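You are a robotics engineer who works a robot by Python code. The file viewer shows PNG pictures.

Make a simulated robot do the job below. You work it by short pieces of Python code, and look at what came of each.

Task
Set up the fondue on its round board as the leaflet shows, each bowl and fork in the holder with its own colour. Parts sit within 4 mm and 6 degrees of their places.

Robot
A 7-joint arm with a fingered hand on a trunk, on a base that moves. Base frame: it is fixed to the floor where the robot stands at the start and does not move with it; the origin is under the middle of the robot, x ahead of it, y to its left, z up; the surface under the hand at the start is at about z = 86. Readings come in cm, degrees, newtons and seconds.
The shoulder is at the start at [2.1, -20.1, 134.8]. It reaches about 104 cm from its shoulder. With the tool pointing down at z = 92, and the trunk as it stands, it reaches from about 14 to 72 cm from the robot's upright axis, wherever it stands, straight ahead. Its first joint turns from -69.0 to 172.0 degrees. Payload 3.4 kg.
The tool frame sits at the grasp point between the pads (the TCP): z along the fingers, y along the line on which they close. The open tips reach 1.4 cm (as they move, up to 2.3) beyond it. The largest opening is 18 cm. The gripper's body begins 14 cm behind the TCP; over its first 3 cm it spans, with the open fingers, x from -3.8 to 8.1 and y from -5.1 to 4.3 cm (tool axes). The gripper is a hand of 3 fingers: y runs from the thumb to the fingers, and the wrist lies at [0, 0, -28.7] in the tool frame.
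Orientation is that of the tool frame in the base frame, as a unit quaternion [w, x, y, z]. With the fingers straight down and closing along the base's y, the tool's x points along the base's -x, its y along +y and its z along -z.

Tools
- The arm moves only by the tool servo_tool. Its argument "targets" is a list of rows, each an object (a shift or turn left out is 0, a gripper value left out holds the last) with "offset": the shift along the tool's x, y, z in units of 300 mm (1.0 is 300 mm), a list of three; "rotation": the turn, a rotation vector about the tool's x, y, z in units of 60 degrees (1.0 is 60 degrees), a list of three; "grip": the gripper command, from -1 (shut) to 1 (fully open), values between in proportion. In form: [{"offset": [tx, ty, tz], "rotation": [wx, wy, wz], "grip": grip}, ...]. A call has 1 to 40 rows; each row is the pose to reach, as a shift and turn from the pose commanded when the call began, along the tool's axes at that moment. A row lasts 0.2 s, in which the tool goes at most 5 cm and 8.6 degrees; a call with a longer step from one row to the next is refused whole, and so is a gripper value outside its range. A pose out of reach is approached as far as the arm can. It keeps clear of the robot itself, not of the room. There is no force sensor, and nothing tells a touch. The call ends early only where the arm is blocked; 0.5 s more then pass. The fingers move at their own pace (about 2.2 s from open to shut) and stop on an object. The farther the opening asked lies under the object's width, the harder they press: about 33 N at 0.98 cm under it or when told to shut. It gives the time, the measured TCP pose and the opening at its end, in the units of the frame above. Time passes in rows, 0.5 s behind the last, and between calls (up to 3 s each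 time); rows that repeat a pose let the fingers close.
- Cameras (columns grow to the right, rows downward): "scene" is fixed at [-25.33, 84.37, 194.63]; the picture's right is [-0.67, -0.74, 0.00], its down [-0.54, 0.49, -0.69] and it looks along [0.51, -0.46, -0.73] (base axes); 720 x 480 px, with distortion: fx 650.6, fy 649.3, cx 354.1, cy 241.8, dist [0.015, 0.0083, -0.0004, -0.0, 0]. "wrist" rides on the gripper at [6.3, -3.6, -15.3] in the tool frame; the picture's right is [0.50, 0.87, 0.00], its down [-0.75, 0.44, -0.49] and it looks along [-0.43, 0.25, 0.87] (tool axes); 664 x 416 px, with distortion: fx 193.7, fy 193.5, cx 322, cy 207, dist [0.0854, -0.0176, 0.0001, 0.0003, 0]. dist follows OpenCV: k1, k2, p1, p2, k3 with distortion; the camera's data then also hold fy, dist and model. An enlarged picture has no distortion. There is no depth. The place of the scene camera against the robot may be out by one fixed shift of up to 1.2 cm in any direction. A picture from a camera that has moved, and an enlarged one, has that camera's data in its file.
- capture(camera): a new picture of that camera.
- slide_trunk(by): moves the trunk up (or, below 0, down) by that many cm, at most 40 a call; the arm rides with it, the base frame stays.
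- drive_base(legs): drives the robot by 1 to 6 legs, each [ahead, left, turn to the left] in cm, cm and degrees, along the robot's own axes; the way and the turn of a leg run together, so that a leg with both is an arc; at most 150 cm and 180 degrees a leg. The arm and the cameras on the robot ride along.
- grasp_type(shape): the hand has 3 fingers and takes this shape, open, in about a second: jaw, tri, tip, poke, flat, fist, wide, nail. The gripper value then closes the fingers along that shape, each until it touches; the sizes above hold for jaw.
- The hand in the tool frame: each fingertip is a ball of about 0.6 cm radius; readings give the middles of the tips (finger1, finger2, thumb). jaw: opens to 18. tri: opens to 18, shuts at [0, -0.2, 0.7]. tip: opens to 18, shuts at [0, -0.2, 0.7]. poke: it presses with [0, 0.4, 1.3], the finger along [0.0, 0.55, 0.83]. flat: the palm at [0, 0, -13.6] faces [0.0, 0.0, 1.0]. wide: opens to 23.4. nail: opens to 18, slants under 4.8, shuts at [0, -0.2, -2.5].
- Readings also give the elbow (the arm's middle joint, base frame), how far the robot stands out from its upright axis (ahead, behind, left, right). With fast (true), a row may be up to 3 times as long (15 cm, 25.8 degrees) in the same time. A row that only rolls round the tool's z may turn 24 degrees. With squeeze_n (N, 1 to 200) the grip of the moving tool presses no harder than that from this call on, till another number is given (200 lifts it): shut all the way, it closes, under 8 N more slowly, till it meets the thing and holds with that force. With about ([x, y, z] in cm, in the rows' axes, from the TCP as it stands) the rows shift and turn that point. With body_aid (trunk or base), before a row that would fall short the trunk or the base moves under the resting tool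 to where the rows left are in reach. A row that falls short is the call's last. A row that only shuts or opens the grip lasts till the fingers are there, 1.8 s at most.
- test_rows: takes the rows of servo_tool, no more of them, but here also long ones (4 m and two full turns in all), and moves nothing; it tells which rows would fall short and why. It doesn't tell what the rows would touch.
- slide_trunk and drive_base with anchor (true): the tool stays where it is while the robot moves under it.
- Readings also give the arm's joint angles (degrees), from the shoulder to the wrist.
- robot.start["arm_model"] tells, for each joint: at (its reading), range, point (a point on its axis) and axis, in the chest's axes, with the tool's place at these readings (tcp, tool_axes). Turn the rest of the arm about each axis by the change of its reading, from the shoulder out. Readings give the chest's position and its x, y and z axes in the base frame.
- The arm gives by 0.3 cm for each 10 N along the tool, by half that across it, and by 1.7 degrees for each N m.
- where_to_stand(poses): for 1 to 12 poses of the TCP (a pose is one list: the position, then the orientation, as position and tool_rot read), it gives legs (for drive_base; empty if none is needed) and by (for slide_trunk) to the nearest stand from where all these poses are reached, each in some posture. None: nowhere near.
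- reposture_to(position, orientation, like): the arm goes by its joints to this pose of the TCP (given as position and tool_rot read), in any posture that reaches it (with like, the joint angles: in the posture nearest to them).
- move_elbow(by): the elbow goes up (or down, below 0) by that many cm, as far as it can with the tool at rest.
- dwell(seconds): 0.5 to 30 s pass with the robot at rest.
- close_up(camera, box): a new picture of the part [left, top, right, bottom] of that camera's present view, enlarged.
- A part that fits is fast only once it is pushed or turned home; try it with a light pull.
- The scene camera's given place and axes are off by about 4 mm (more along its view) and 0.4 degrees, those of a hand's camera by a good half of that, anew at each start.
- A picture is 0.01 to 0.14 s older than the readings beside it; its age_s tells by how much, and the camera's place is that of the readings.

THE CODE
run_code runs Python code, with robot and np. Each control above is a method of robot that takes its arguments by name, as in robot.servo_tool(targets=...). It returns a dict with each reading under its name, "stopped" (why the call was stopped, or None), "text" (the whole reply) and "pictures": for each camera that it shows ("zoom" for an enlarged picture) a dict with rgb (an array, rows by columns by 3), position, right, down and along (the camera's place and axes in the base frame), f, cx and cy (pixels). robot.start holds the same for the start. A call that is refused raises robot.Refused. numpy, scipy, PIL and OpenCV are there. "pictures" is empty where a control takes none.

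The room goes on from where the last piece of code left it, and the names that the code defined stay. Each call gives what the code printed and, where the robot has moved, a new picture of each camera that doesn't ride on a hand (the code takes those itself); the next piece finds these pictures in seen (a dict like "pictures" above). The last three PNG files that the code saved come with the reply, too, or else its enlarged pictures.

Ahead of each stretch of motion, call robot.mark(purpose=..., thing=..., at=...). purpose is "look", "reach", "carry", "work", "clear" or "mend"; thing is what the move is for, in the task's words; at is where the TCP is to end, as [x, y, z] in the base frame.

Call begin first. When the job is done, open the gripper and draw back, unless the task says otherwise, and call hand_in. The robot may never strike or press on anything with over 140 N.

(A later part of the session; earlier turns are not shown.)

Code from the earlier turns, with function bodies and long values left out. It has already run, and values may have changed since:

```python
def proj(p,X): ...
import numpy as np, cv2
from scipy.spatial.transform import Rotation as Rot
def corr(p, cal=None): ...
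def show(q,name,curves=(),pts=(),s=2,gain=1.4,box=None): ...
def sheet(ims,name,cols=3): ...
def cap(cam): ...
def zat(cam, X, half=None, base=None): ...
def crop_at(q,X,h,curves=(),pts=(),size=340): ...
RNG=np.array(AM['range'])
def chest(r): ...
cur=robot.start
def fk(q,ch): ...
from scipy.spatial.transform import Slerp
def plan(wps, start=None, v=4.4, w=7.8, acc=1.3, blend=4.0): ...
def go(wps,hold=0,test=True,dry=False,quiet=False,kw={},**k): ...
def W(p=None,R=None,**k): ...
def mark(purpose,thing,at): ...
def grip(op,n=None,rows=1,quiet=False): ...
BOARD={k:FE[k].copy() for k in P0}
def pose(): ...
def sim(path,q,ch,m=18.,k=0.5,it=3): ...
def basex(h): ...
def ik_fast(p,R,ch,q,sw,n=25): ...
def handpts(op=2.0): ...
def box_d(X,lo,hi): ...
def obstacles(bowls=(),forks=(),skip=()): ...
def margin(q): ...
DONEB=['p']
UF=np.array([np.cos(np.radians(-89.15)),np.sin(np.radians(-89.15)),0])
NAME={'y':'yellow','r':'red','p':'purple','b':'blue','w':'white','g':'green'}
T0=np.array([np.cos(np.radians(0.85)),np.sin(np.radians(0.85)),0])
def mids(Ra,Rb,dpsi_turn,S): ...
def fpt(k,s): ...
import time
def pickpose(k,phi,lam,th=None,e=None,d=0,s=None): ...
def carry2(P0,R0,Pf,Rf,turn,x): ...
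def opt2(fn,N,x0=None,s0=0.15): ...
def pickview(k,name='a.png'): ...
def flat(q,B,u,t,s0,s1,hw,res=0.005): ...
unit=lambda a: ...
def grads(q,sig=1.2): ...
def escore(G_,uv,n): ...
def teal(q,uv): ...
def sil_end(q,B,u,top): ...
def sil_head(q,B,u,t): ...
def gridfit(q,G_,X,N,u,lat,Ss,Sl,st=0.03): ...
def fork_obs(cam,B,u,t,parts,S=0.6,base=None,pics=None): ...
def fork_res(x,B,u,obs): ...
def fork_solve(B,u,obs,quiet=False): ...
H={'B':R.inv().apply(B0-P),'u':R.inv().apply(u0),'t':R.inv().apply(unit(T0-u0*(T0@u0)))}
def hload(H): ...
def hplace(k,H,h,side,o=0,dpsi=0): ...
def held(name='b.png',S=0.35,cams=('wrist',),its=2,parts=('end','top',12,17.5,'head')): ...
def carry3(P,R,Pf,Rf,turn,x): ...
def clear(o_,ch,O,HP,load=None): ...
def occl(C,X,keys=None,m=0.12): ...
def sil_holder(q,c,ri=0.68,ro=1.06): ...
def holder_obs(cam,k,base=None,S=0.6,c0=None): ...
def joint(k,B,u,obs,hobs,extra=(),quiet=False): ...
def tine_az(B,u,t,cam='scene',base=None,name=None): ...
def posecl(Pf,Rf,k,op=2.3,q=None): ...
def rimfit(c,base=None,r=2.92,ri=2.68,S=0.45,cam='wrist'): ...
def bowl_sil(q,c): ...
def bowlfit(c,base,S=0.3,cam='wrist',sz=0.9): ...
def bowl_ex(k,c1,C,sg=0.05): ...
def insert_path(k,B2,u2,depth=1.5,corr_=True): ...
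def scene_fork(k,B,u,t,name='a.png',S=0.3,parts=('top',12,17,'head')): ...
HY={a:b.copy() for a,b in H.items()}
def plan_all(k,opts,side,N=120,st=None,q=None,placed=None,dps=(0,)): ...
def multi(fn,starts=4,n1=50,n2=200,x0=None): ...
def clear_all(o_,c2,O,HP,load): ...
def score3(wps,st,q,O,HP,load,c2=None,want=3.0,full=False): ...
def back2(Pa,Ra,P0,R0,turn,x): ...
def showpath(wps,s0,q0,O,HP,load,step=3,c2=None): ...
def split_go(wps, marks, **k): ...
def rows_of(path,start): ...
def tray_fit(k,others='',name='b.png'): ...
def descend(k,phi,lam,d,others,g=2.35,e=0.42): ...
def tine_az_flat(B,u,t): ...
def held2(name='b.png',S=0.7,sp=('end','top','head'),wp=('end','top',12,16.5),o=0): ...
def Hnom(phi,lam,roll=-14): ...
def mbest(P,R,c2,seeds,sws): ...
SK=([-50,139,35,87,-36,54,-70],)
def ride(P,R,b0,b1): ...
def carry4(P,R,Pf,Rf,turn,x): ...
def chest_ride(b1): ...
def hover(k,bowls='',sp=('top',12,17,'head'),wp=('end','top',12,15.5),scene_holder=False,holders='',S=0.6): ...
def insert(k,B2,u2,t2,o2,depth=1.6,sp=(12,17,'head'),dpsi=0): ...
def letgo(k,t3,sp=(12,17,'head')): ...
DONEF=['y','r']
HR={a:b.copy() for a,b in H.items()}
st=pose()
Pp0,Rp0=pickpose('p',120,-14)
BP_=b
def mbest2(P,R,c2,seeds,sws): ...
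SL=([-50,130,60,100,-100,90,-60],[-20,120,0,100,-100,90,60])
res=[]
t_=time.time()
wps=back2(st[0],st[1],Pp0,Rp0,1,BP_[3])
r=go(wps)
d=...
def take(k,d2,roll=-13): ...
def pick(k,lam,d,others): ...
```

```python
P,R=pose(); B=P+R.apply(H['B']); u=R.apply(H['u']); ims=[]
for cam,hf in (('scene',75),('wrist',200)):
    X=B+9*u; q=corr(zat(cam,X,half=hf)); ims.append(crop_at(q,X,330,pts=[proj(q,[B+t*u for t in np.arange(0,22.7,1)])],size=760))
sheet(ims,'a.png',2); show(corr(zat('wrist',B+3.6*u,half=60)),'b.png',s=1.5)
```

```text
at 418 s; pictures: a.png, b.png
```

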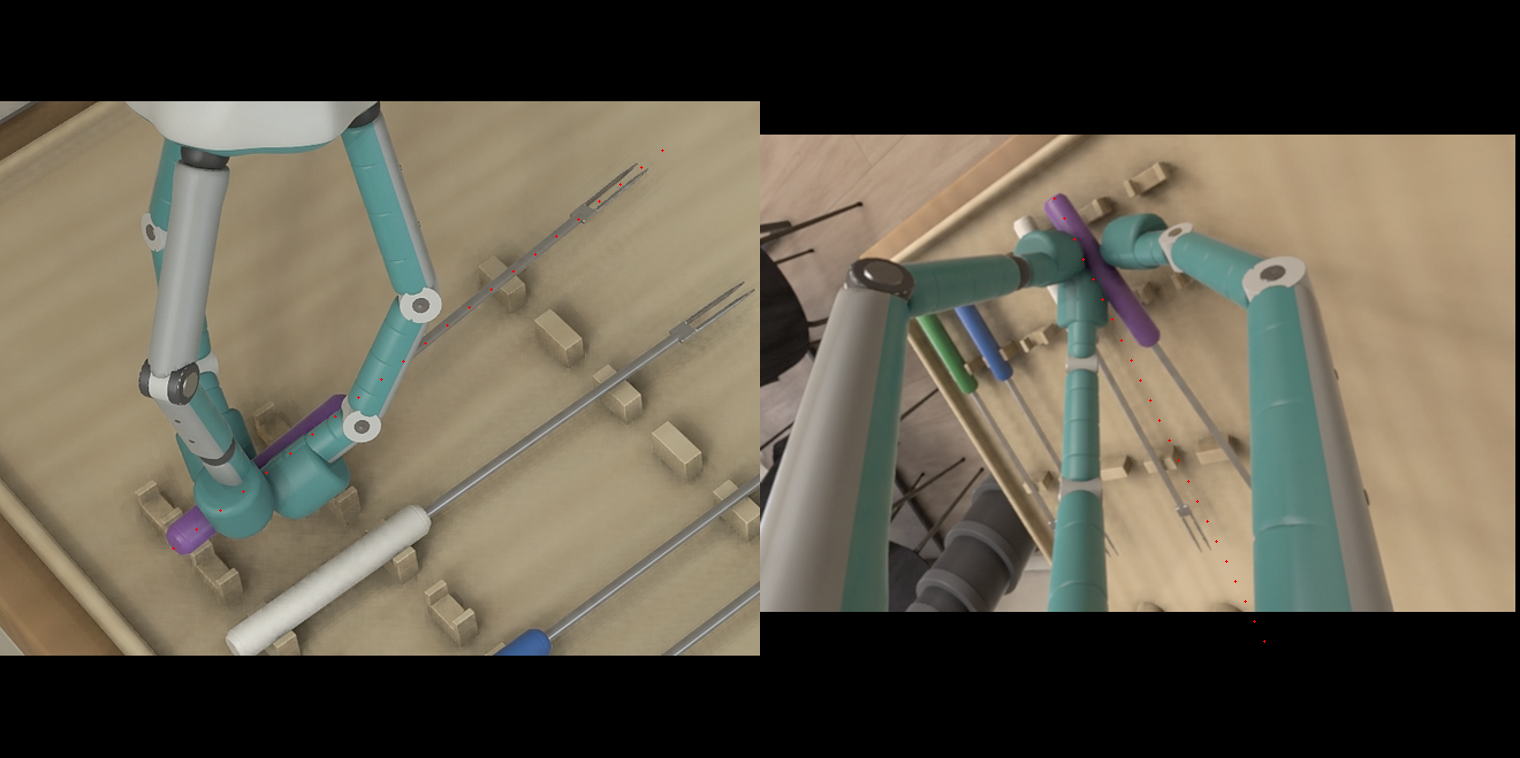

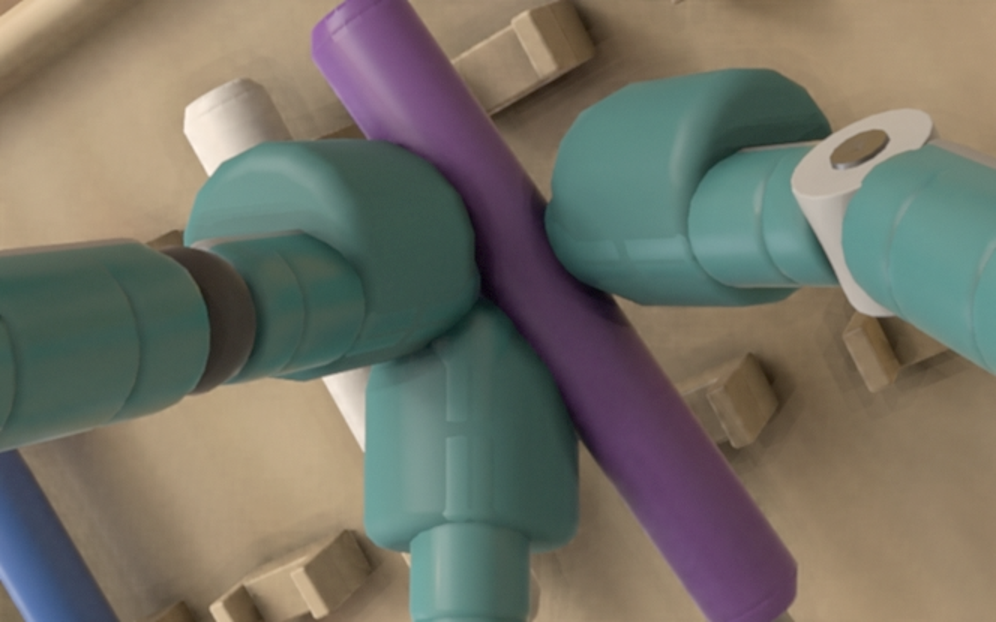

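```python
def coarse_held():
    P,R=pose(); B=P+R.apply(H['B']); u=R.apply(H['u']); M=B+3.7*u; q=corr(zat('wrist',B+7*u,half=170)); G_=grads(q,1.6); lat=unit(np.cross(M-q['position'],u)); best=(-1,)
    for a in np.radians(np.arange(-16,16.1,0.5)):
        u2=u*np.cos(a)+lat*np.sin(a); l2=unit(np.cross(M-q['position'],u2)); c=proj(q,[M,M+u2]); ax=unit(c[1]-c[0]); nl=np.array([-ax[1],ax[0]])
        X=np.array([M+(s-3.7)*u2+b*(0.59 if s<8 else 0.2)*l2 for s in np.r_[np.linspace(0.4,1.8,6),np.linspace(5.5,7.6,8),np.linspace(8.6,15,14)] for b in (-1,1)])
        for dl in np.arange(-0.45,0.46,0.04):
            sc=escore(G_,proj(q,X+dl*l2),nl).mean()
            if sc>best[0]: best=(sc,np.degrees(a),dl,u2,l2)
    print('  coarse',np.round(best[:3],2)); u2=best[3]; t=R.apply(H['t']); H.update(B=R.inv().apply(M+best[2]*best[4]-3.7*u2-P),u=R.inv().apply(u2),t=R.inv().apply(unit(t-u2*(t@u2))))
_sheet=globals().get('_sheet',sheet)
def sheet(ims,name,cols=3): return _sheet(ims,name,min(cols,5))
H.update(B=R.inv().apply(np.array([43.69,59.23,90.1])-P),u=R.inv().apply(unit([0.03,-1,0.05])),t=R.inv().apply(Rot.from_rotvec(np.radians(-13)*UF).apply(T0)))
coarse_held(); B,u,t=held2(S=0.9); t=tine_az_flat(B,u,t); H['t']=R.inv().apply(t); print(H,t)
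```

```text
coarse [ 0.35 -7.5  -0.37]
  res [ 0.   0.1  0.1  0.   0.1 -0.1  0.  -0.7 -0.5 -0.4  0.4  0.5] [('w', 'end', 0.44), ('w', 'top', 0.44), ('w', 12, 0.35), ('w', 16.5, 0.29), ('s', 'end', 0.39), ('s', 'top', 0.35), ('s', 'head', 0.38)]
  B [43.65 59.24 90.24] u [0.131, -0.991, -0.031] tips s [3.57, 3.74, 2.81]
  roll change -0.8 [0.] [0.41]
{'B': array([ 1.84, -2.61,  1.89]), 'u': array([-0.37,  0.88, -0.31]), 't': array([0.92, 0.4 , 0.04])} [ 0.96  0.13 -0.24]
at 418 s; pictures: b.png
```

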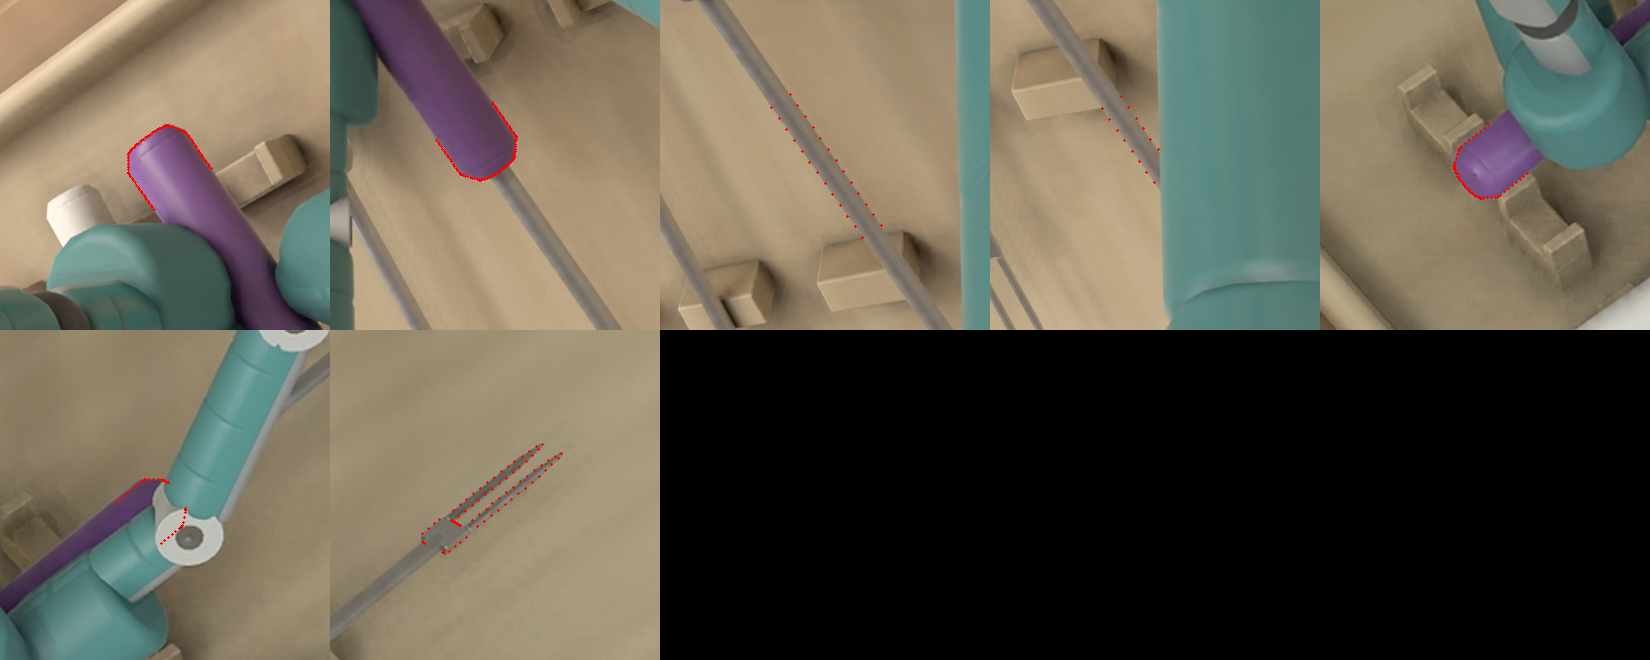

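```python
HP_={a:b.copy() for a,b in H.items()}; P,R=pose(); ch=chest(cur); Pf,Rf=hplace('p',H,1.1,-1,dpsi=-1); print(Rf.apply([0,0,1])); O3=obstacles(DONEB,DONEF,['hp']); t_=time.time()
def fo(x,full=False,want=3.0):
    s,i,qf=score3(carry3(P,R,Pf,Rf,-1,x),(P,R),cur['joint angles'],O3,handpts(1.5),hload(H),full=full,want=want)
    return (s-(1.0 if qf is not None and qf[2]>0 else 0),i,qf)
x0=np.array([-0.34,0.31,8,-22,0.25,0.65,1,-17,-3,0,112,-4,6,18])
c=multi(fo,starts=5,n1=45,n2=260,x0=x0); print(c,time.time()-t_)
c=opt2(lambda x:fo(x,True,3.2),200,x0=c[3],s0=0.08); print(c,time.time()-t_); CP=c
wps=carry3(P,R,Pf,Rf,-1,c[3]); showpath(wps,(P,R),cur['joint angles'],O3,handpts(1.5),hload(H))
```

```text
[-0.04  0.95 -0.31]
(-1.4237048645553745, ((0.28, 'collar', 18, 3.3), 10, 0, 15, 34, 753, 96), array([  56.56,  137.23, -128.37,   99.17,    9.21,   87.49,    1.44]), array([  0.22,   0.39,  24.39, -27.1 ,   0.25,   0.82,  -3.97,   9.49,  14.02,   1.03, 108.09,   6.57,  -2.84,  21.04])) 46.208794593811035
(-1.8823514142781064, ((0.39, 'bowlp', 32, 3.1), 5, 0, 14, 34, 689, 98), array([  68.4 ,  141.87, -126.68,   97.35,    0.12,   86.6 ,   12.12]), array([  0.18,   0.48,  19.69, -24.43,   0.28,   0.84,  -4.86,  -0.14,  15.42,   1.9 , 111.89,   6.71,  -1.37,  22.  ])) 68.77728724479675
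0 [43.6 55.5 92. ] [-0.23  0.31 -0.92] [-54. 139.  40.  84. -40.  53. -55.] [ 45.  13. 130.] [('table', 2.5), ('collar', 15.6)]
3 [45.2 51.7 96.8] [-0.17  0.31 -0.93] [-45. 135.  36.  89. -44.  55. -41.] [ 44.   8. 133.] [('table', 7.7), ('hw', 13.0)]
6 [ 48.3  44.6 101.4] [-0.04  0.29 -0.96] [-29. 131.  26.  96. -49.  59. -17.] [ 41.   2. 136.] [('table', 12.1), ('handles', 13.6)]
9 [ 51.4  37.6 105.9] [ 0.06  0.21 -0.98] [-15. 130.  17.  97. -51.  65.   3.] [ 38.  -2. 139.] [('handles', 13.9), ('pot', 15.8)]
12 [ 53.7  30.4 110. ] [ 0.13  0.1  -0.99] [ -4. 132.   8.  96. -52.  73.  21.] [ 35.  -5. 142.] [('handles', 12.8), ('pot', 13.6)]
15 [ 52.8  20.3 113. ] [ 0.01  0.12 -0.99] [ 14. 126.  -6.  95. -50.  84.  31.] [ 32. -13. 139.] [('pot', 6.7), ('collar', 7.3)]
18 [ 48.9   8.5 114.7] [-0.14  0.26 -0.96] [ 44. 124. -33.  95. -46.  96.  38.] [ 27. -21. 134.] [('collar', 5.3), ('pot', 6.6)]
21 [ 45.   -3.2 116.3] [-0.24  0.43 -0.87] [ 60. 134. -55.  89. -37. 104.  39.] [ 18. -26. 133.] [('forkr', 5.9), ('collar', 6.6)]
24 [ 41.2 -10.  113.2] [-0.24  0.65 -0.73] [ 71. 141. -75.  86. -30. 106.  42.] [ 12. -28. 129.] [('pot', 4.8), ('handles', 4.8)]
27 [ 37.8  -9.6 103.6] [-0.13  0.87 -0.47] [  75.  147. -104.   94.  -17.   93.   33.] [  7. -29. 126.] [('pot', 4.7), ('handles', 5.0)]
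30 [35.9 -9.2 97.5] [-0.04  0.95 -0.31] [  69.  144. -124.   98.   -1.   88.   15.] [  9. -29. 129.] [('bowlp', 2.8), ('bowlr', 3.9)]
32 [35.8 -9.2 95.4] [-0.04  0.95 -0.31] [  69.  142. -127.   97.   -0.   87.   12.] [ 11. -29. 128.] [('bowlp', 2.8), ('bowlr', 3.9)]
at 418 s; pictures: none, as the robot has not moved
```

```python
def fo2(x):
    s,i,qf=score3(carry3(P,R,Pf,Rf,-1,x),(P,R),cur['joint angles'],O3,handpts(1.5),hload(H),full=True,want=3.2)
    if qf is None: return s,i,qf
    pth=plan(carry3(P,R,Pf,Rf,-1,x),(P,R)); Q_=np.array([a[0] for a in sim(pth[::2],cur['joint angles'],ch,14,1.4)]); return s-(2.0 if qf[2]>0 else 0)-0.04*np.maximum(Q_[:,1]-138,0).sum(),i,qf
t_=time.time(); cs=[opt2(fo2,170,x0=x_,s0=0.14) for x_ in (CP[3],np.array([0.22,0.39,24.39,-27.1,0.25,0.82,-3.97,9.49,14.02,1.03,108.09,6.57,-2.84,21.04]),np.array([0.1,0.3,10,-10,0.4,0.65,0,10,0,0,112,3,4,20]))]
for c in cs: print(c)
c=max(cs,key=lambda a:a[0]); c=opt2(fo2,150,x0=c[3],s0=0.07); print(c,time.time()-t_)
wps=carry3(P,R,Pf,Rf,-1,c[3]); showpath(wps,(P,R),cur['joint angles'],O3,handpts(1.5),hload(H)); go(wps,dry=True)
```

```text
(-2.6350953618023585, ((0.38, 'bowlp', 33, 3.0), 5, 0, 14, 35, 694, 98), array([  68.82,  142.03, -126.59,   97.28,   -0.22,   86.6 ,   12.51]), array([  0.17,   0.49,  15.11, -30.  ,   0.3 ,   0.83,  -2.98,   1.72,  16.  ,   3.24, 109.79,   8.16,  -1.6 ,  22.  ]))
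(-1.1080183760905764, ((0.38, 'bowlp', 35, 3.0), 13, 0, 14, 37, 666, 101), array([  46.88,  133.51, -128.64,  100.47,   15.83,   89.38,   -6.62]), array([  0.33,   0.07,  -2.03, -30.  ,   0.23,   0.82, -16.95,  12.67,  16.  ,   5.05, 111.15,   9.  ,  -4.37,  22.  ]))
(-2.3869012521567394, ((0.39, 'bowlp', 33, 3.0), 9, 0, 20, 35, 806, 102), array([  57.69,  137.68, -128.27,   99.01,    8.38,   87.33,    2.43]), array([ -0.22,   0.5 ,  11.03,   3.87,   0.53,   0.72,  -9.62,  14.3 ,  -0.69,   0.96, 110.9 ,   6.34,  -9.  ,  22.  ]))
(-1.0600420844201666, ((0.23, 'forkr', 28, 3.4), 14, 0, 14, 37, 659, 102), array([  44.28,  132.54, -128.54,  100.78,   17.46,   90.03,   -8.66]), array([  0.38,   0.08,  -2.03, -30.  ,   0.25,   0.81, -17.42,  12.67,  16.  ,   4.46, 113.63,   9.  ,  -4.6 ,  21.34])) 124.28281903266907
0 [43.6 55.5 91.9] [-0.23  0.31 -0.92] [-54. 139.  40.  84. -40.  53. -55.] [ 45.  13. 130.] [('table', 2.5), ('bowlw', 15.3)]
3 [46.  50.4 98.3] [-0.22  0.28 -0.93] [-46. 134.  38.  85. -42.  63. -52.] [ 44.   8. 132.] [('table', 9.2), ('handles', 11.6)]
6 [ 50.9  41.  105.7] [-0.21  0.22 -0.95] [-34. 127.  34.  82. -44.  78. -52.] [ 43.   2. 134.] [('handles', 8.8), ('pot', 9.2)]
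9 [ 54.5  30.5 112.3] [-0.2   0.15 -0.97] [-22. 122.  30.  76. -48.  94. -52.] [ 41.  -4. 134.] [('pot', 9.8), ('collar', 9.9)]
12 [ 54.1  23.4 114.1] [-0.33  0.17 -0.93] [-15. 116.  24.  73. -45. 105. -37.] [ 40.  -7. 132.] [('ownarm', 7.6), ('pot', 10.5)]
15 [ 52.3  15.8 114.7] [-0.45  0.23 -0.86] [ -0. 107.  14.  73. -46. 114. -18.] [ 39. -13. 128.] [('ownarm', 6.6), ('pot', 7.3)]
18 [ 50.4   8.2 115.2] [-0.52  0.33 -0.79] [ 29. 111. -25.  73. -37. 115.  -7.] [ 34. -18. 130.] [('collar', 5.3), ('pot', 6.8)]
21 [ 48.4   0.6 115.7] [-0.54  0.45 -0.71] [ 39. 122. -50.  73. -26. 115.  -1.] [ 29. -20. 133.] [('collar', 5.4), ('pot', 7.0)]
24 [ 46.5  -7.1 116.2] [-0.5   0.57 -0.65] [ 28. 134. -73.  71.  -8. 115.  -6.] [ 26. -18. 140.] [('forkr', 3.8), ('collar', 7.5)]
27 [ 44.  -12.2 114.4] [-0.41  0.7  -0.59] [ 24. 138. -92.  74.   3. 114.  -3.] [ 24. -17. 141.] [('forkr', 3.4), ('handles', 4.8)]
30 [ 38.8 -10.8 104.2] [-0.19  0.89 -0.41] [  36.  138. -112.   93.   11.   99.   -2.] [ 20. -21. 139.] [('handles', 4.7), ('pot', 5.1)]
33 [35.9 -9.3 97.4] [-0.04  0.95 -0.31] [  43.  135. -126.  102.   17.   91.   -7.] [ 20. -24. 136.] [('bowlp', 2.8), ('bowlr', 3.9)]
35 [35.8 -9.2 95.4] [-0.04  0.95 -0.31] [  44.  133. -129.  101.   17.   90.   -9.] [ 20. -24. 134.] [('bowlp', 2.8), ('bowlr', 3.9)]
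36 rows; TEST: every row is in reach
fingertips at the last pose, as now bent (base frame): [[34.4, -8.7, 95.2], [36.4, -8.8, 95.4], [36.3, -9.0, 94.5]]
at 418 s; pictures: scene
```

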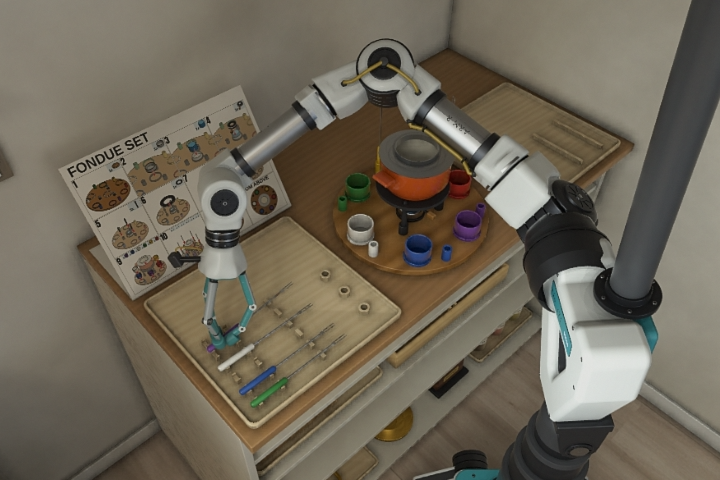

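```python
x_=cs[0][3]; wps=carry3(P,R,Pf,Rf,-1,x_); pth=plan(wps); o_=sim(pth,cur['joint angles'],ch,14,0.7)
print([round(margin(a[0])) for a in o_],max(a[3] for a in o_)); D=clear_all(o_,ch,O3,handpts(1.5),hload(H)); print(sorted([(round(v[2:].min(),1),k) for k,v in D.items()])[:6])
r=go(wps)
if r: print(r['fingertips']); w=cap('wrist'); show(w,'a.png',s=1.6)
```

```text
[8, 9, 10, 11, 12, 13, 13, 13, 13, 13, 12, 12, 11, 11, 11, 16, 21, 24, 19, 16, 15, 13, 10, 8, 8, 7, 5, 2, 0, 2, 2, 3, 4, 5] 0.16779556768429613
[(2.8, 'bowlp'), (3.9, 'bowlr'), (4.2, 'handles'), (4.3, 'table'), (4.5, 'forkr'), (4.5, 'pot')]
t 426.8 stop None P [36.07 -9.17 95.52] (read [36.01, -9.42, 95.35] ) z [-0.036, 0.951, -0.306] yaw 9.46 open 1.31 
  q [64.9, 141.7, -126.6, 99.4, 2.1, 85.7, 9.7] elbow [11.23, -28.44, 129.49] base [-9.31, 17.57, 48.4] trunk -27.4
[[1.34, 0.77, 0.72], [-0.53, 0.1, 0.39], [0.02, -0.61, 0.53]]
at 427 s; pictures: scene, a.png
```

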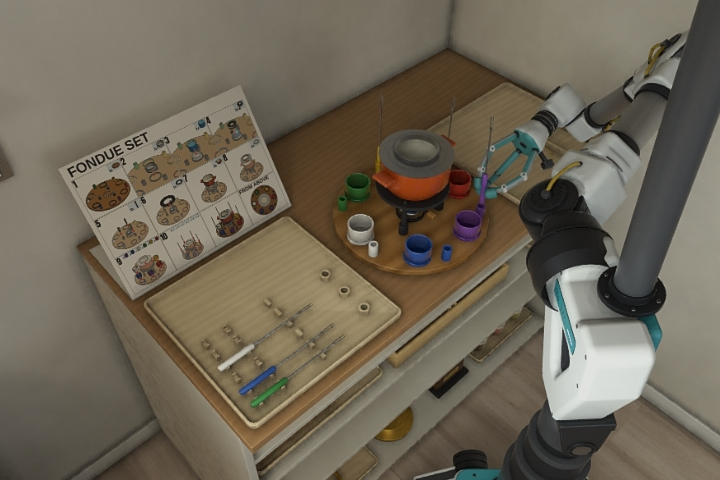

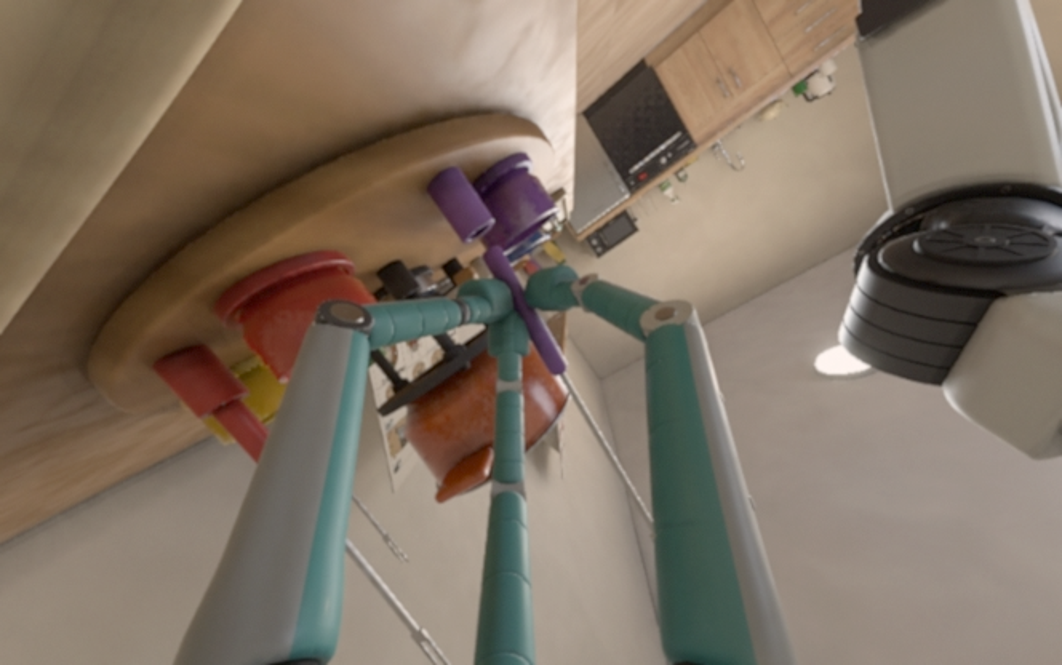

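```python
coarse_held(); B2,u2,t2,o2=hover('p',holders='r',scene_holder=True,sp=('end','top',12,17,'head'),wp=('end','top',10,14.5),S=0.6)
```

```text
coarse [0.42 4.5  0.03]
  holder wrist shift [-0.01  0.06  0.24] score 0.45 seen 1.0
  holder scene shift [-0.01  0.01 -0.02] score 0.42 seen 1.0
  holder wrist shift [-0.06  0.12  0.23] score 0.34 seen 1.0
  end - holder [-0.   -0.09  1.04] sd [0.02 0.07 0.03] u [0.08, -0.016, 0.997] tilt 4.7 wrist off [0.01 0.18 0.21] scene off [-0.01  0.01 -0.01]
  end - holder [-0.   -0.09  1.04] sd [0.02 0.07 0.03] u [0.08, -0.018, 0.997] tilt 4.71 wrist off [0.01 0.19 0.21] scene off [-0.01  0.01 -0.01]
  res [ 0.  -0.1 -0.   0.4 -0.  -0.  -0.  -0.5 -0.  -0.1 -0.1 -0.1 -0.1  0.2  0.1 -0.   0.1  0.3 -0.4 -0.2] ['wend', 'wtop', 'w10', 'w14.5', 'send', 'stop', 's12', 's17', 'shead']
  end - holder [-0.   -0.09  1.05] sd [0.02 0.07 0.03] u [0.08, -0.018, 0.997] tilt 4.7 wrist off [0.01 0.19 0.21] scene off [-0.01  0.01 -0.01]
  tines az -3.8 score 0.38
  turned in hand 0.2 {'B': array([ 2.06, -2.51,  1.94]), 'u': array([-0.44,  0.84, -0.32]), 't': array([0.87, 0.48, 0.07])} [3.46, 3.83, 2.95]
at 427 s; pictures: a.png, b.png
```

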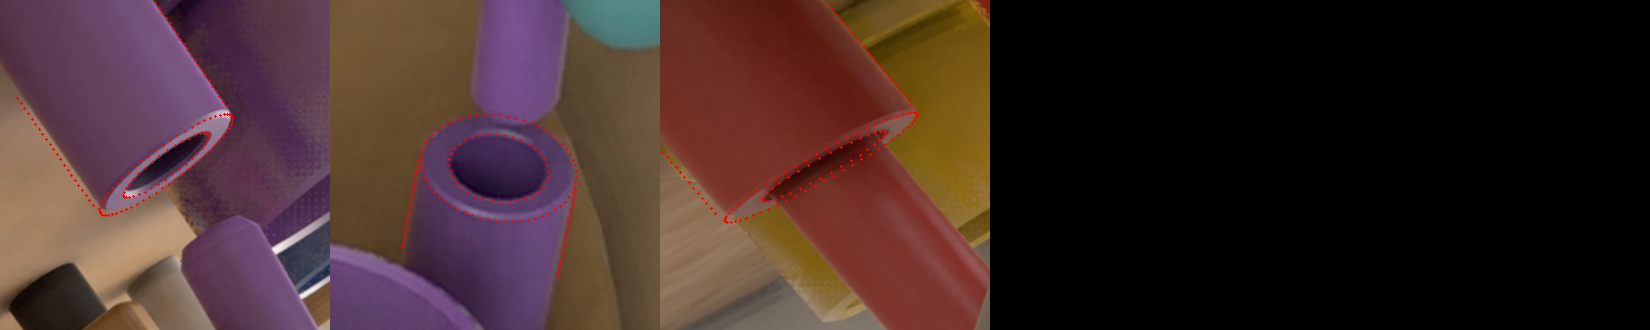

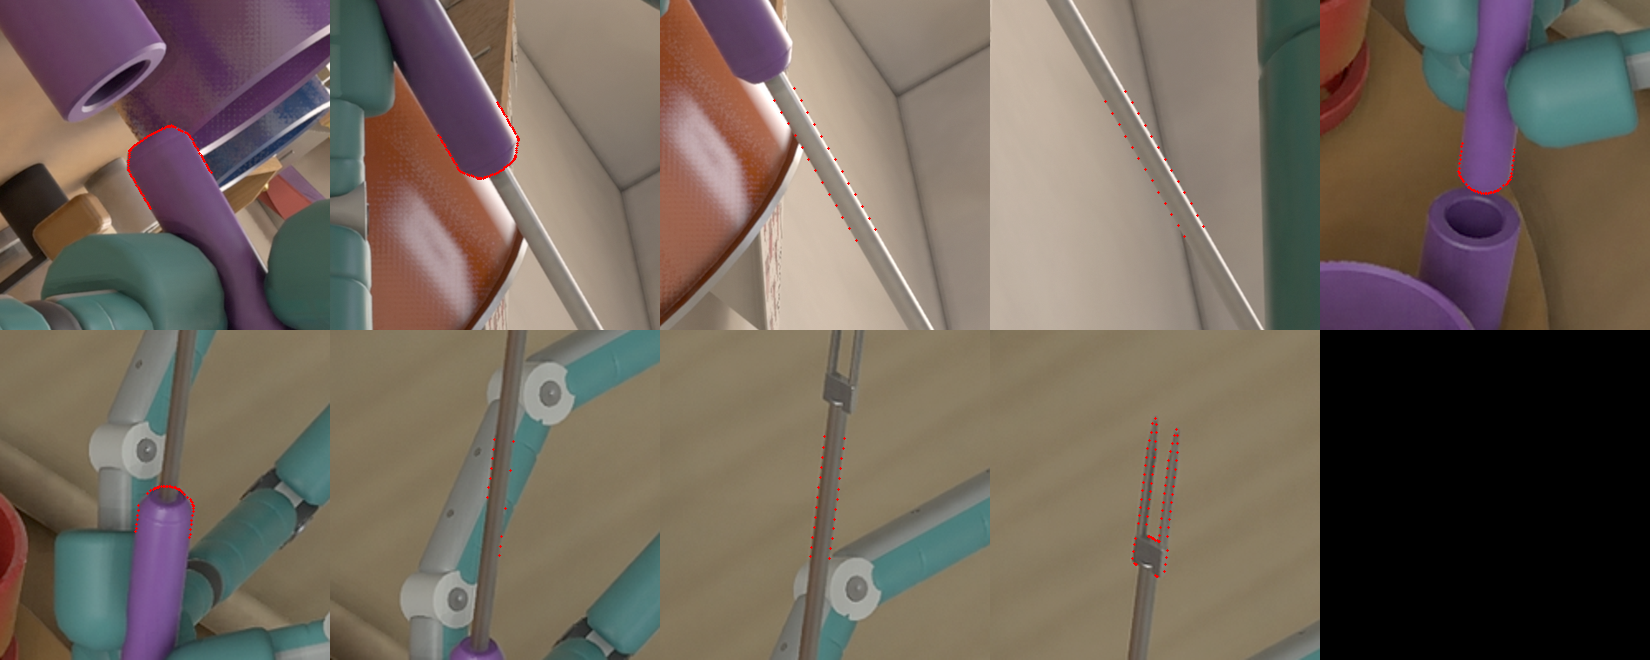

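```python
t3=insert('p',B2,u2,t2,o2,depth=1.5,sp=('top',12,17,'head'),dpsi=3)
```

```text
([('hp', 0.07), ('table', 2.18), ('bowlp', 2.92), ('bowlr', 3.0), ('pot', 5.64)], array([  68.,  139., -129.,   96.,    0.,   85.,    5.]), 0.0)
t 428.9 stop None P [35.77 -8.98 92.96] (read [35.77, -9.18, 92.8] ) z [-0.061, 0.944, -0.323] yaw 13.3 open 1.27 
  q [67.8, 140.2, -128.5, 98.1, -0.6, 84.3, 4.4] elbow [11.79, -28.89, 128.16] base [-9.31, 17.57, 48.4] trunk -27.4
[35.83 -8.98 93.05] [[1.34, 0.77, 0.72], [-0.53, 0.1, 0.39], [0.02, -0.61, 0.53]]
   top lat -0.07 up -0.22 0.34
   12 lat -0.12 up  0.4
   17 lat -0.16 up  0.42
   head lat -0.22 up -0.34 0.38
  res [ 0.1  0.  -0.2  0.1] [('w', 'top', 0.54), ('w', 10, 0.49), ('w', 15.5, 0.41)]
  in hand: B moved [ 0.   -0.03  0.01] turned 0.16 | B [35.07 -8.22 89.3 ] u [-0.004, -0.001, 1.0] roll [] tips s [3.49, 3.85, 2.97]
at 429 s; pictures: scene, a.png, b.png
```

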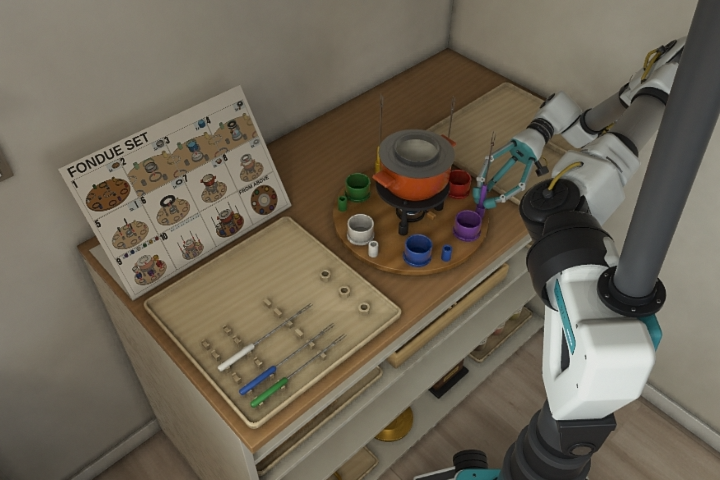

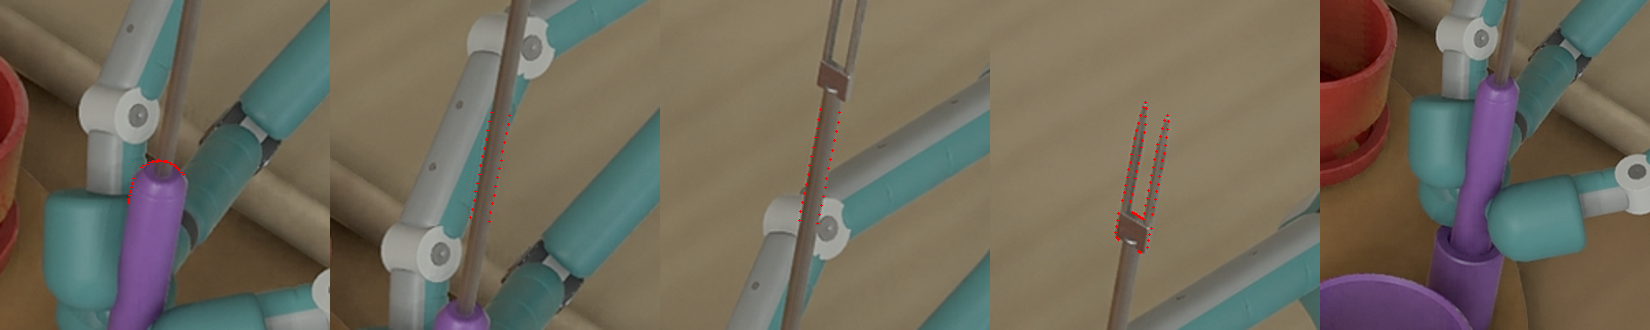

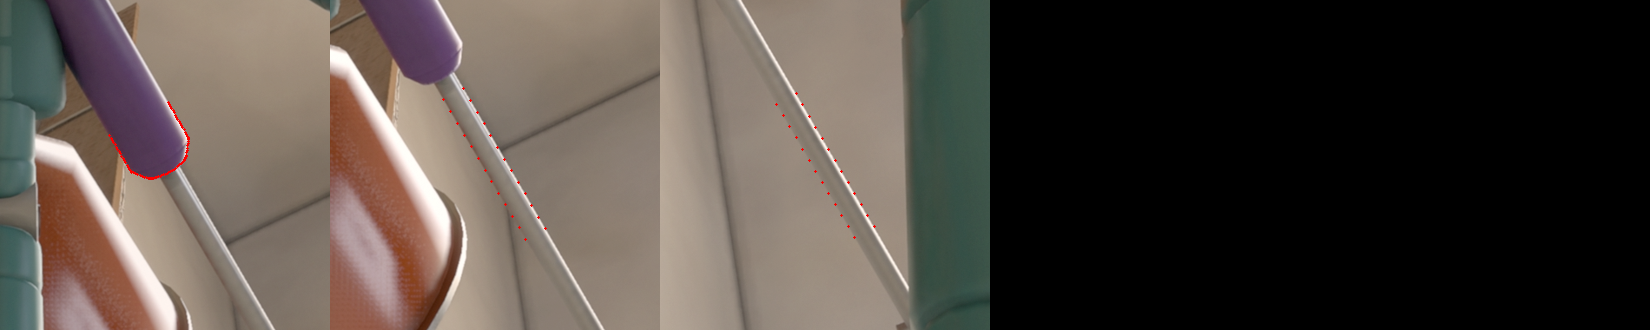

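```python
letgo('p',t3,sp=('top',12,17,'head')); DONEF=['y','r','p']; HP_={a:b.copy() for a,b in H.items()}
```

```text
t 430.7 stop None P [35.79 -9.05 93.27] (read [35.66, -9.1, 93.06] ) z [-0.061, 0.944, -0.324] yaw 13.31 open 2.62 
  q [67.6, 140.3, -128.1, 98.3, -0.6, 84.4, 4.6] elbow [12.02, -28.94, 127.85] base [-9.31, 17.57, 48.4] trunk -27.4
   top lat 0.03 up -0.74 0.44
   12 lat 0.01 up  0.34
   17 lat 0.02 up  0.5
   head lat -0.0 up -0.12 0.36
  tines az 5.2 score 0.4
at 431 s; pictures: scene, a.png, b.png
```

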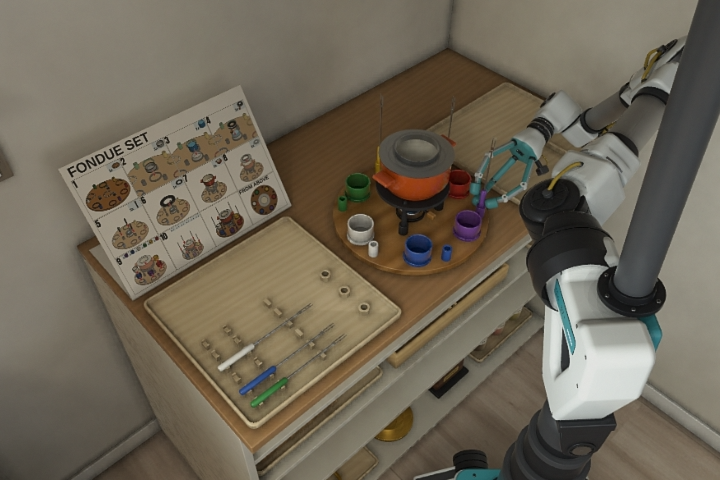

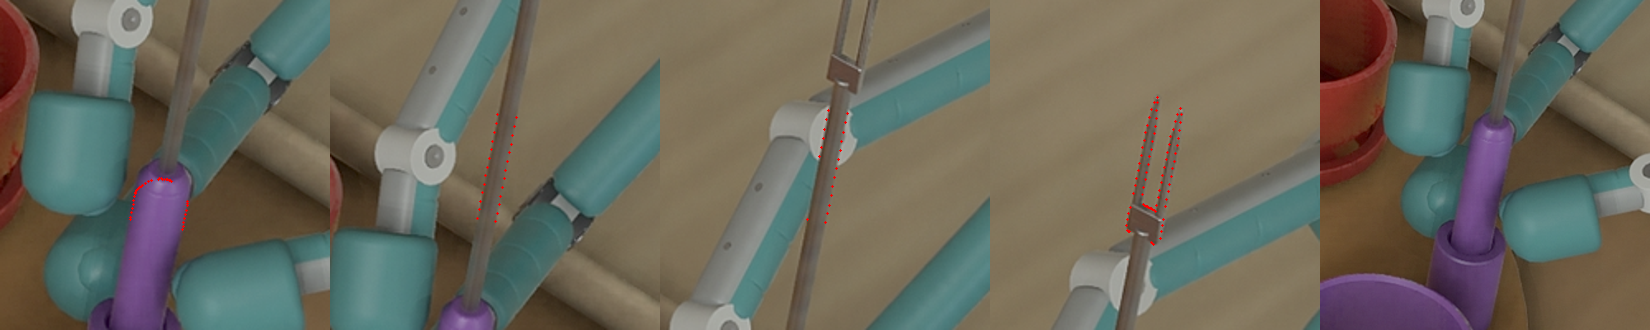

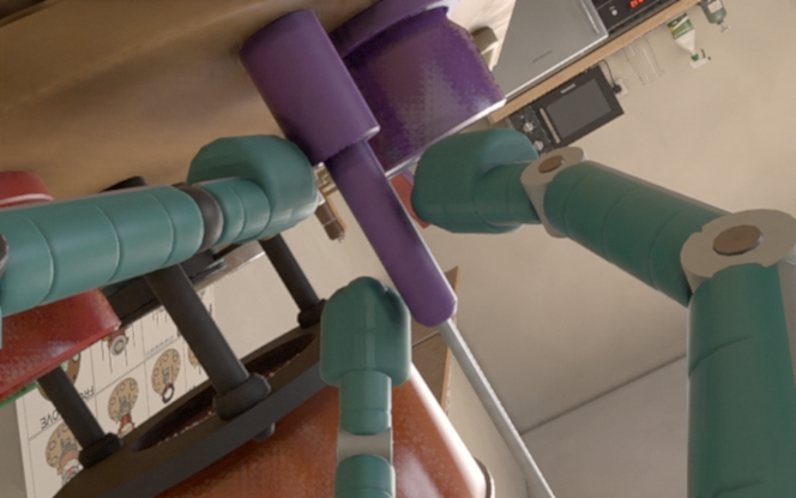

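```python
def Hnom(phi,lam,roll=-13):
    P0,R0=pickpose('y',phi,lam); u=R0.inv().apply(UF); f=lambda v:R0.inv().apply(v)
    dz=Rot.from_euler('z',120-phi,degrees=True); Bq=dz.apply((HY['B']+HR['B']+HP_['B'])/3); uq=unit(dz.apply(HY['u']+HR['u']+HP_['u'])); t=Rot.from_rotvec(np.radians(roll)*u).apply(f(T0))
    return {'B':Bq,'u':uq,'t':unit(t-uq*(t@uq))}
def carryL(P,R,Pf,Rf,x):
    sl=Slerp([0,1],Rot.concatenate([R,Rf])); m=0.5*(P+Pf)
    Rm=Rot.from_rotvec(np.radians([x[2]*0.5,x[3]*0.7,x[6]]))*sl(float(np.clip(0.25+0.45*x[1]/0.7,0,1)))
    return [W(P+[0,-0.5,3.5],R,v=2.5,b=2.5),W([m[0]+0.6*x[8],m[1]+x[9],x[10]-1],Rm,b=10),W(Pf+[0.15*x[11],1+0.2*x[12],2.5+0.2*x[13]],Rf,b=2.5),W(Pf,v=1.5)]
XL=np.array([0,0.39,0,0,0,0,0,0,0,0,101,0,0,5.]); res=[]; t_=time.time()
for x,y,h in [(x,y,h) for x in (-13,-18,-23) for y in (40,47,54) for h in (35,48.4)]:
    c2=chest_ride((x,y,h)); row=[]
    for k in 'wbg':
        bb=(-99,)
        for lam in (-13,-4,4):
            P0,R0=pickpose(k,120,lam); Hn=Hnom(120,lam); Pf,Rf=hplace(k,Hn,-1.5,1); q0,e=ik_fast(P0,R0,c2,SK[0],130,n=40)
            if e>0.05 or margin(q0)<0: continue
            o_=sim(plan(carryL(P0,R0,Pf,Rf,XL),(P0,R0))[::2],q0,c2,14,1.4)
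            m=min(margin(a[0]) for a in o_) if max(a[3] for a in o_)<0.3 else -9
            if m>bb[0]: bb=(round(m),lam,round(margin(q0)),o_[-1][0].round(0).astype(int).tolist())
        row.append(bb)
    res.append((min(a[0] for a in row),x,y,h,row))
res.sort(key=lambda a:-a[0])
for a in res[:10]: print(a)
print(time.time()-t_)
```

```text
(5, -18, 40, 48.4, [(5, 4, 21, [-35, 135, -4, 118, -97, 97, -41]), (5, -4, 21, [-23, 132, -25, 134, -100, 93, -27]), (9, 4, 16, [-36, 134, -11, 93, -101, 85, -62])])
(4, -13, 40, 48.4, [(5, 4, 20, [-36, 135, -2, 125, -95, 99, -33]), (4, -13, 21, [-25, 132, -25, 135, -92, 91, -21]), (9, 4, 9, [-33, 133, -12, 103, -102, 89, -56])])
(4, -13, 47, 35, [(4, 4, 17, [-40, 137, 8, 123, -103, 102, -39]), (5, -13, 17, [-29, 133, -15, 132, -99, 95, -29]), (8, 4, 10, [-40, 136, 2, 99, -108, 90, -61])])
(4, -13, 54, 35, [(4, 4, 21, [-32, 135, -7, 126, -110, 95, -41]), (4, -13, 21, [-18, 131, -32, 131, -108, 90, -34]), (6, -4, 11, [-39, 136, -7, 92, -103, 84, -64])])
(4, -23, 40, 48.4, [(4, 4, 22, [-35, 136, -6, 110, -98, 94, -48]), (6, 4, 21, [-21, 131, -26, 133, -108, 93, -33]), (8, 4, 20, [-42, 135, -10, 83, -99, 82, -69])])
(3, -13, 40, 35, [(3, 4, 11, [-49, 142, 20, 118, -96, 107, -38]), (7, -4, 10, [-40, 135, 3, 136, -96, 102, -22]), (7, 4, 8, [-48, 137, 15, 96, -107, 99, -61])])
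(3, -13, 47, 48.4, [(5, 4, 19, [-27, 133, -17, 130, -103, 94, -34]), (3, -13, 19, [-11, 129, -44, 136, -104, 90, -26]), (8, -4, 8, [-30, 132, -22, 97, -98, 84, -59])])
(3, -18, 47, 35, [(3, 4, 17, [-40, 137, 7, 116, -104, 100, -47]), (6, -4, 17, [-28, 133, -15, 131, -107, 95, -34]), (6, 4, 17, [-45, 137, 4, 89, -107, 87, -68])])
(3, -18, 47, 48.4, [(4, 4, 23, [-26, 134, -18, 122, -103, 91, -41]), (3, -4, 21, [-10, 129, -43, 135, -111, 90, -31]), (9, 4, 11, [-30, 132, -22, 95, -105, 79, -63])])
(3, -18, 54, 35, [(3, 4, 22, [-32, 135, -6, 118, -109, 92, -48]), (5, 4, 19, [-13, 129, -35, 137, -126, 92, -38]), (7, 4, 14, [-40, 135, -7, 90, -109, 79, -68])])
5.932868719100952
at 431 s; pictures: none, as the robot has not moved
```

```python
st=pose(); ch=chest(cur); b0=np.array(cur['robot x, y, heading']); bL=np.array([-16.,42,48.4]); chL=chest_ride(bL); q00=cur['joint angles']
Op=obstacles(DONEB,DONEF,['table']); Op['table']=lambda X:box_d(X,[26,-60,0],[92,65,87.0])
def parts(x,P0,R0):
    Pa,Ra=st; hh=-Ra.apply([0,0,1])*[1,1,0]; R1,R2=mids(R0,Ra,-1,[(x[0],x[1],x[2:4]),(x[4],x[5],x[6:8])]); Pm=np.array([42+x[8]*0.6,10+x[9]*1.8,110+(x[10]-97)*0.45])
    a=[W(Pa+4.2*hh+[0,0,2.6],v=2,b=1.8),W(Pa+5*hh+x[11:14],R2,b=7),W(Pm,R1)]
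    b=[W(P0-7*R0.apply([0,0,1])+[0,-1,1],R0,b=3,g=2.7),W(P0-2.3*R0.apply([0,0,1]),v=2)]
    return a,ride(Pm,R1,b0,bL),b
def fchain(x,P0,R0,full=False):
    a,s2,b=parts(x,P0,R0); s1,i1,q1=score3(a,st,q00,Op,handpts(2.7),None,c2=ch,full=full,want=3.3)
    if q1 is None: return s1-10,None,None
    dm=99
    for f in (0,0.2,0.4,0.6,0.8,1):
        c2=chest_ride(b0+(bL-b0)*f); a_,b_,pts,ax=fk(q1,c2); dm=min(dm,min(v.min() for v in clear_all([(q1,pts,ax,0)],c2,Op,handpts(2.7),None).values()))
    s3,i3,q3=score3(b,s2,q1,Op,handpts(2.7),None,c2=chL,full=full,want=3.3)
    if q3 is None: return s1+s3,None,None
    return s1+s3+2.5*min(dm-4,0),(i1,round(dm,1),i3),q3
t_=time.time(); Pw0,Rw0=pickpose('w',120,2)
c=multi(lambda x:fchain(x,Pw0,Rw0),starts=4,n1=45,n2=240); print(c,time.time()-t_)
c=opt2(lambda x:fchain(x,Pw0,Rw0,True),150,x0=c[3],s0=0.07); print(c,time.time()-t_); CW=c
a,s2,b=parts(c[3],Pw0,Rw0); showpath(a,st,q00,Op,handpts(2.7),None,c2=ch); q1=sim(plan(a,st),q00,ch,14,0.7)[-1][0]; showpath(b,s2,q1,Op,handpts(2.7),None,c2=chL)
```

```text
(2.5072289348188823, (((0.05, 'forkr', 14, 3.4), 21, 7, 9, 25, 315, 48), 11.3, ((1.84, 'table', 10, 4.0), 28, 25, 6, 13, 189, 32)), array([ -6.23, 108.89,   0.18, 115.57, -73.74,  53.84, -49.06]), array([  0.44,   0.08,  -6.09, -25.66,   0.43,   0.83, -18.76,  -3.11,  13.3 ,   2.44, 114.07,   4.45,  -0.49,  15.85])) 55.107935428619385
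(2.516975479293065, (((0.1, 'forkr', 15, 3.4), 23, 7, 9, 25, 316, 48), 11.2, ((0.78, 'table', 11, 2.6), 28, 25, 7, 13, 190, 32)), array([ -6.53, 107.53,   1.5 , 115.51, -74.83,  55.29, -48.54]), array([  0.39,   0.07,  -5.39, -20.03,   0.44,   0.83, -18.76,  -1.89,  14.13,   2.36, 113.68,   4.42,  -0.96,  15.19])) 76.13402891159058
0 [35.8 -9.8 93.8] [-0.06  0.94 -0.32] [  67.  139. -128.   96.    1.   86.    4.] [ 12. -29. 128.] [('forkp', 0.1), ('hp', 0.9)]
3 [ 36.4 -13.   96.7] [-0.09  0.94 -0.34] [  64.  139. -125.   90.    1.   94.    1.] [ 13. -29. 129.] [('forkp', 2.5), ('bowlr', 4.6)]
6 [ 37.5 -13.6  99.9] [-0.22  0.88 -0.42] [  63.  138. -115.   85.   -7.   99.  -11.] [ 14. -28. 130.] [('forkp', 3.0), ('handles', 6.2)]
9 [ 38.7 -14.  103.3] [-0.31  0.79 -0.53] [  63.  138. -103.   83.  -16.  103.  -24.] [ 15. -28. 130.] [('forkp', 3.6), ('forkr', 4.7)]
12 [ 39.9 -13.6 106.1] [-0.33  0.68 -0.65] [ 63. 139. -92.  83. -24. 104. -36.] [ 14. -28. 131.] [('forkr', 3.4), ('forkp', 3.7)]
15 [ 42.5  -8.9 110.3] [-0.3   0.55 -0.78] [ 61. 138. -75.  88. -30. 102. -42.] [ 15. -27. 132.] [('collar', 3.8), ('forkr', 4.0)]
18 [ 46.6   3.  114. ] [-0.23  0.42 -0.88] [ 54. 131. -52.  94. -36.  95. -40.] [ 21. -25. 133.] [('collar', 5.1), ('pot', 6.7)]
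21 [ 49.8  12.2 116.9] [-0.13  0.34 -0.93] [ 39. 124. -28.  93. -41.  92. -41.] [ 27. -21. 135.] [('collar', 9.6), ('pot', 10.0)]
23 [ 50.5  14.2 117.5] [-0.11  0.32 -0.94] [ 34. 124. -22.  93. -42.  91. -42.] [ 29. -19. 136.] [('pot', 11.2), ('collar', 11.5)]
0 [ 43.6  39.2 116.8] [-0.1   0.32 -0.94] [ 34. 123. -22.  94. -42.  90. -42.] [ 22.   5. 136.] [('forkp', 20.9), ('table', 23.4)]
3 [ 42.1  44.4 108.6] [-0.05  0.3  -0.95] [ 33. 117. -22. 106. -52.  79. -47.] [ 25.   5. 133.] [('table', 12.7), ('forkp', 17.1)]
6 [40.2 50.9 98.6] [ 0.01  0.31 -0.95] [ 20. 108. -14. 115. -67.  66. -51.] [ 30.   8. 128.] [('table', 5.8), ('pot', 15.3)]
9 [39.9 53.9 92.9] [ 0.03  0.31 -0.95] [  1. 106.  -2. 116. -74.  60. -49.] [ 32.  11. 127.] [('table', 1.9), ('collar', 15.1)]
11 [39.9 54.8 90.8] [ 0.03  0.31 -0.95] [ -7. 107.   2. 115. -75.  56. -48.] [ 33.  12. 127.] [('table', 1.9), ('collar', 15.4)]
at 431 s; pictures: none, as the robot has not moved
```

```python
def backL(Pa,Ra,P0,R0,x):
    sl=Slerp([0,1],Rot.concatenate([R0,Ra])); m=0.5*(P0+Pa); hh=-Ra.apply([0,0,1])*[1,1,0]
    Rm=Rot.from_rotvec(np.radians([x[2]*0.5,x[3]*0.7,x[6]]))*sl(float(np.clip(0.25+0.45*x[1]/0.7,0,1)))
    return [W(Pa+4.5*hh+[0,0,2.8],v=2.2,b=2),W([m[0]+0.6*x[8],m[1]+x[9],x[10]-1],Rm,b=10),W(P0-6*R0.apply([0,0,1])+[0,-0.5,1],R0,b=2.5,g=2.7),W(P0-2.3*R0.apply([0,0,1]),v=2)]
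def Otab(placed):
    O=obstacles(DONEB,placed,['table']); O['table']=lambda X:box_d(X,[26,-60,0],[92,65,87.0]); O['lying']=lambda X:box_d(X,[29,35,86],[48,60,88.5]); O['sockets']=lambda X:box_d(X,[28,21,86],[48,32,89]); return O
def chain(order,q,c2,placed,N=110,st=None):
    placed=list(placed); tot=[]
    for k,lam in order:
        P0,R0=pickpose(k,120,lam); Hn=Hnom(120,lam); Pf,Rf=hplace(k,Hn,1.1,1)
        if st is not None:
            O=Otab(placed); b=opt2(lambda x:score3(backL(st[0],st[1],P0,R0,x),st,q,O,handpts(2.7),None,c2=c2),N,x0=XL); print('  back',k,round(b[0],2),b[1],None if b[2] is None else b[2].round(0))
            if b[2] is None: return
            q=b[2]
        P1=P0+[0,0,2.5]; q=sim([(P0,R0,None),(P1,R0,None)],q,c2,14,0.7,it=4)[-1][0]; O=Otab(placed); O.pop('h'+k)
        c=opt2(lambda x:score3(carryL(P1,R0,Pf,Rf,x),(P1,R0),q,O,handpts(1.5),hload(Hn),c2=c2),N,x0=XL); print('  carry',k,lam,round(c[0],2),c[1],None if c[2] is None else c[2].round(0))
        if c[2] is None: return
        Pi=Pf-[0,0,2.5]; o_=sim(plan([W(Pi,v=0.7)],(Pf,Rf)),c[2],c2,14,0.7)[-1]; q=o_[0]; print('    inserted',q.round(0),round(o_[3],2)); st=(Pi,Rf); placed.append(k)
t_=time.time(); chain([('w',2),('g',2),('b',-4)],CW[2],chL,DONEF); print(time.time()-t_)
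```

```text
carry w 2 1.33 ((0.68, 'bowlw', 16, 3.6), 14, 9, 4, 19, 172, 41) [-28. 133.  -8. 122. -97.  99. -41.]
    inserted [-33. 132.  -6. 121. -98.  98. -38.] 0.0
  back g 1.17 ((0.84, 'forkw', 2, 1.2), 12, 12, 7, 20, 225, 42) [-14.  97.  19. 132. -88.  67. -28.]
  carry g 2 1.16 ((1.31, 'bowlg', 16, 4.3), 16, 13, 5, 19, 232, 54) [ -25.  121.   -8.   98. -112.   99.  -66.]
    inserted [ -30.  120.   -5.   97. -113.   99.  -64.] 0.0
  back b 0.92 ((-0.1, 'bowlw', 2, 2.3), 23, 13, 4, 20, 228, 50) [-14.  97.  16. 121. -79.  67. -40.]
  carry b -4 -0.14 ((0.11, 'bowlb', 16, 3.1), 5, 5, 8, 20, 227, 52) [  -7.  125.  -34.  139. -106.  102.  -29.]
    inserted [ -13.  122.  -32.  138. -108.  102.  -27.] 0.0
24.676255702972412
at 431 s; pictures: none, as the robot has not moved
```

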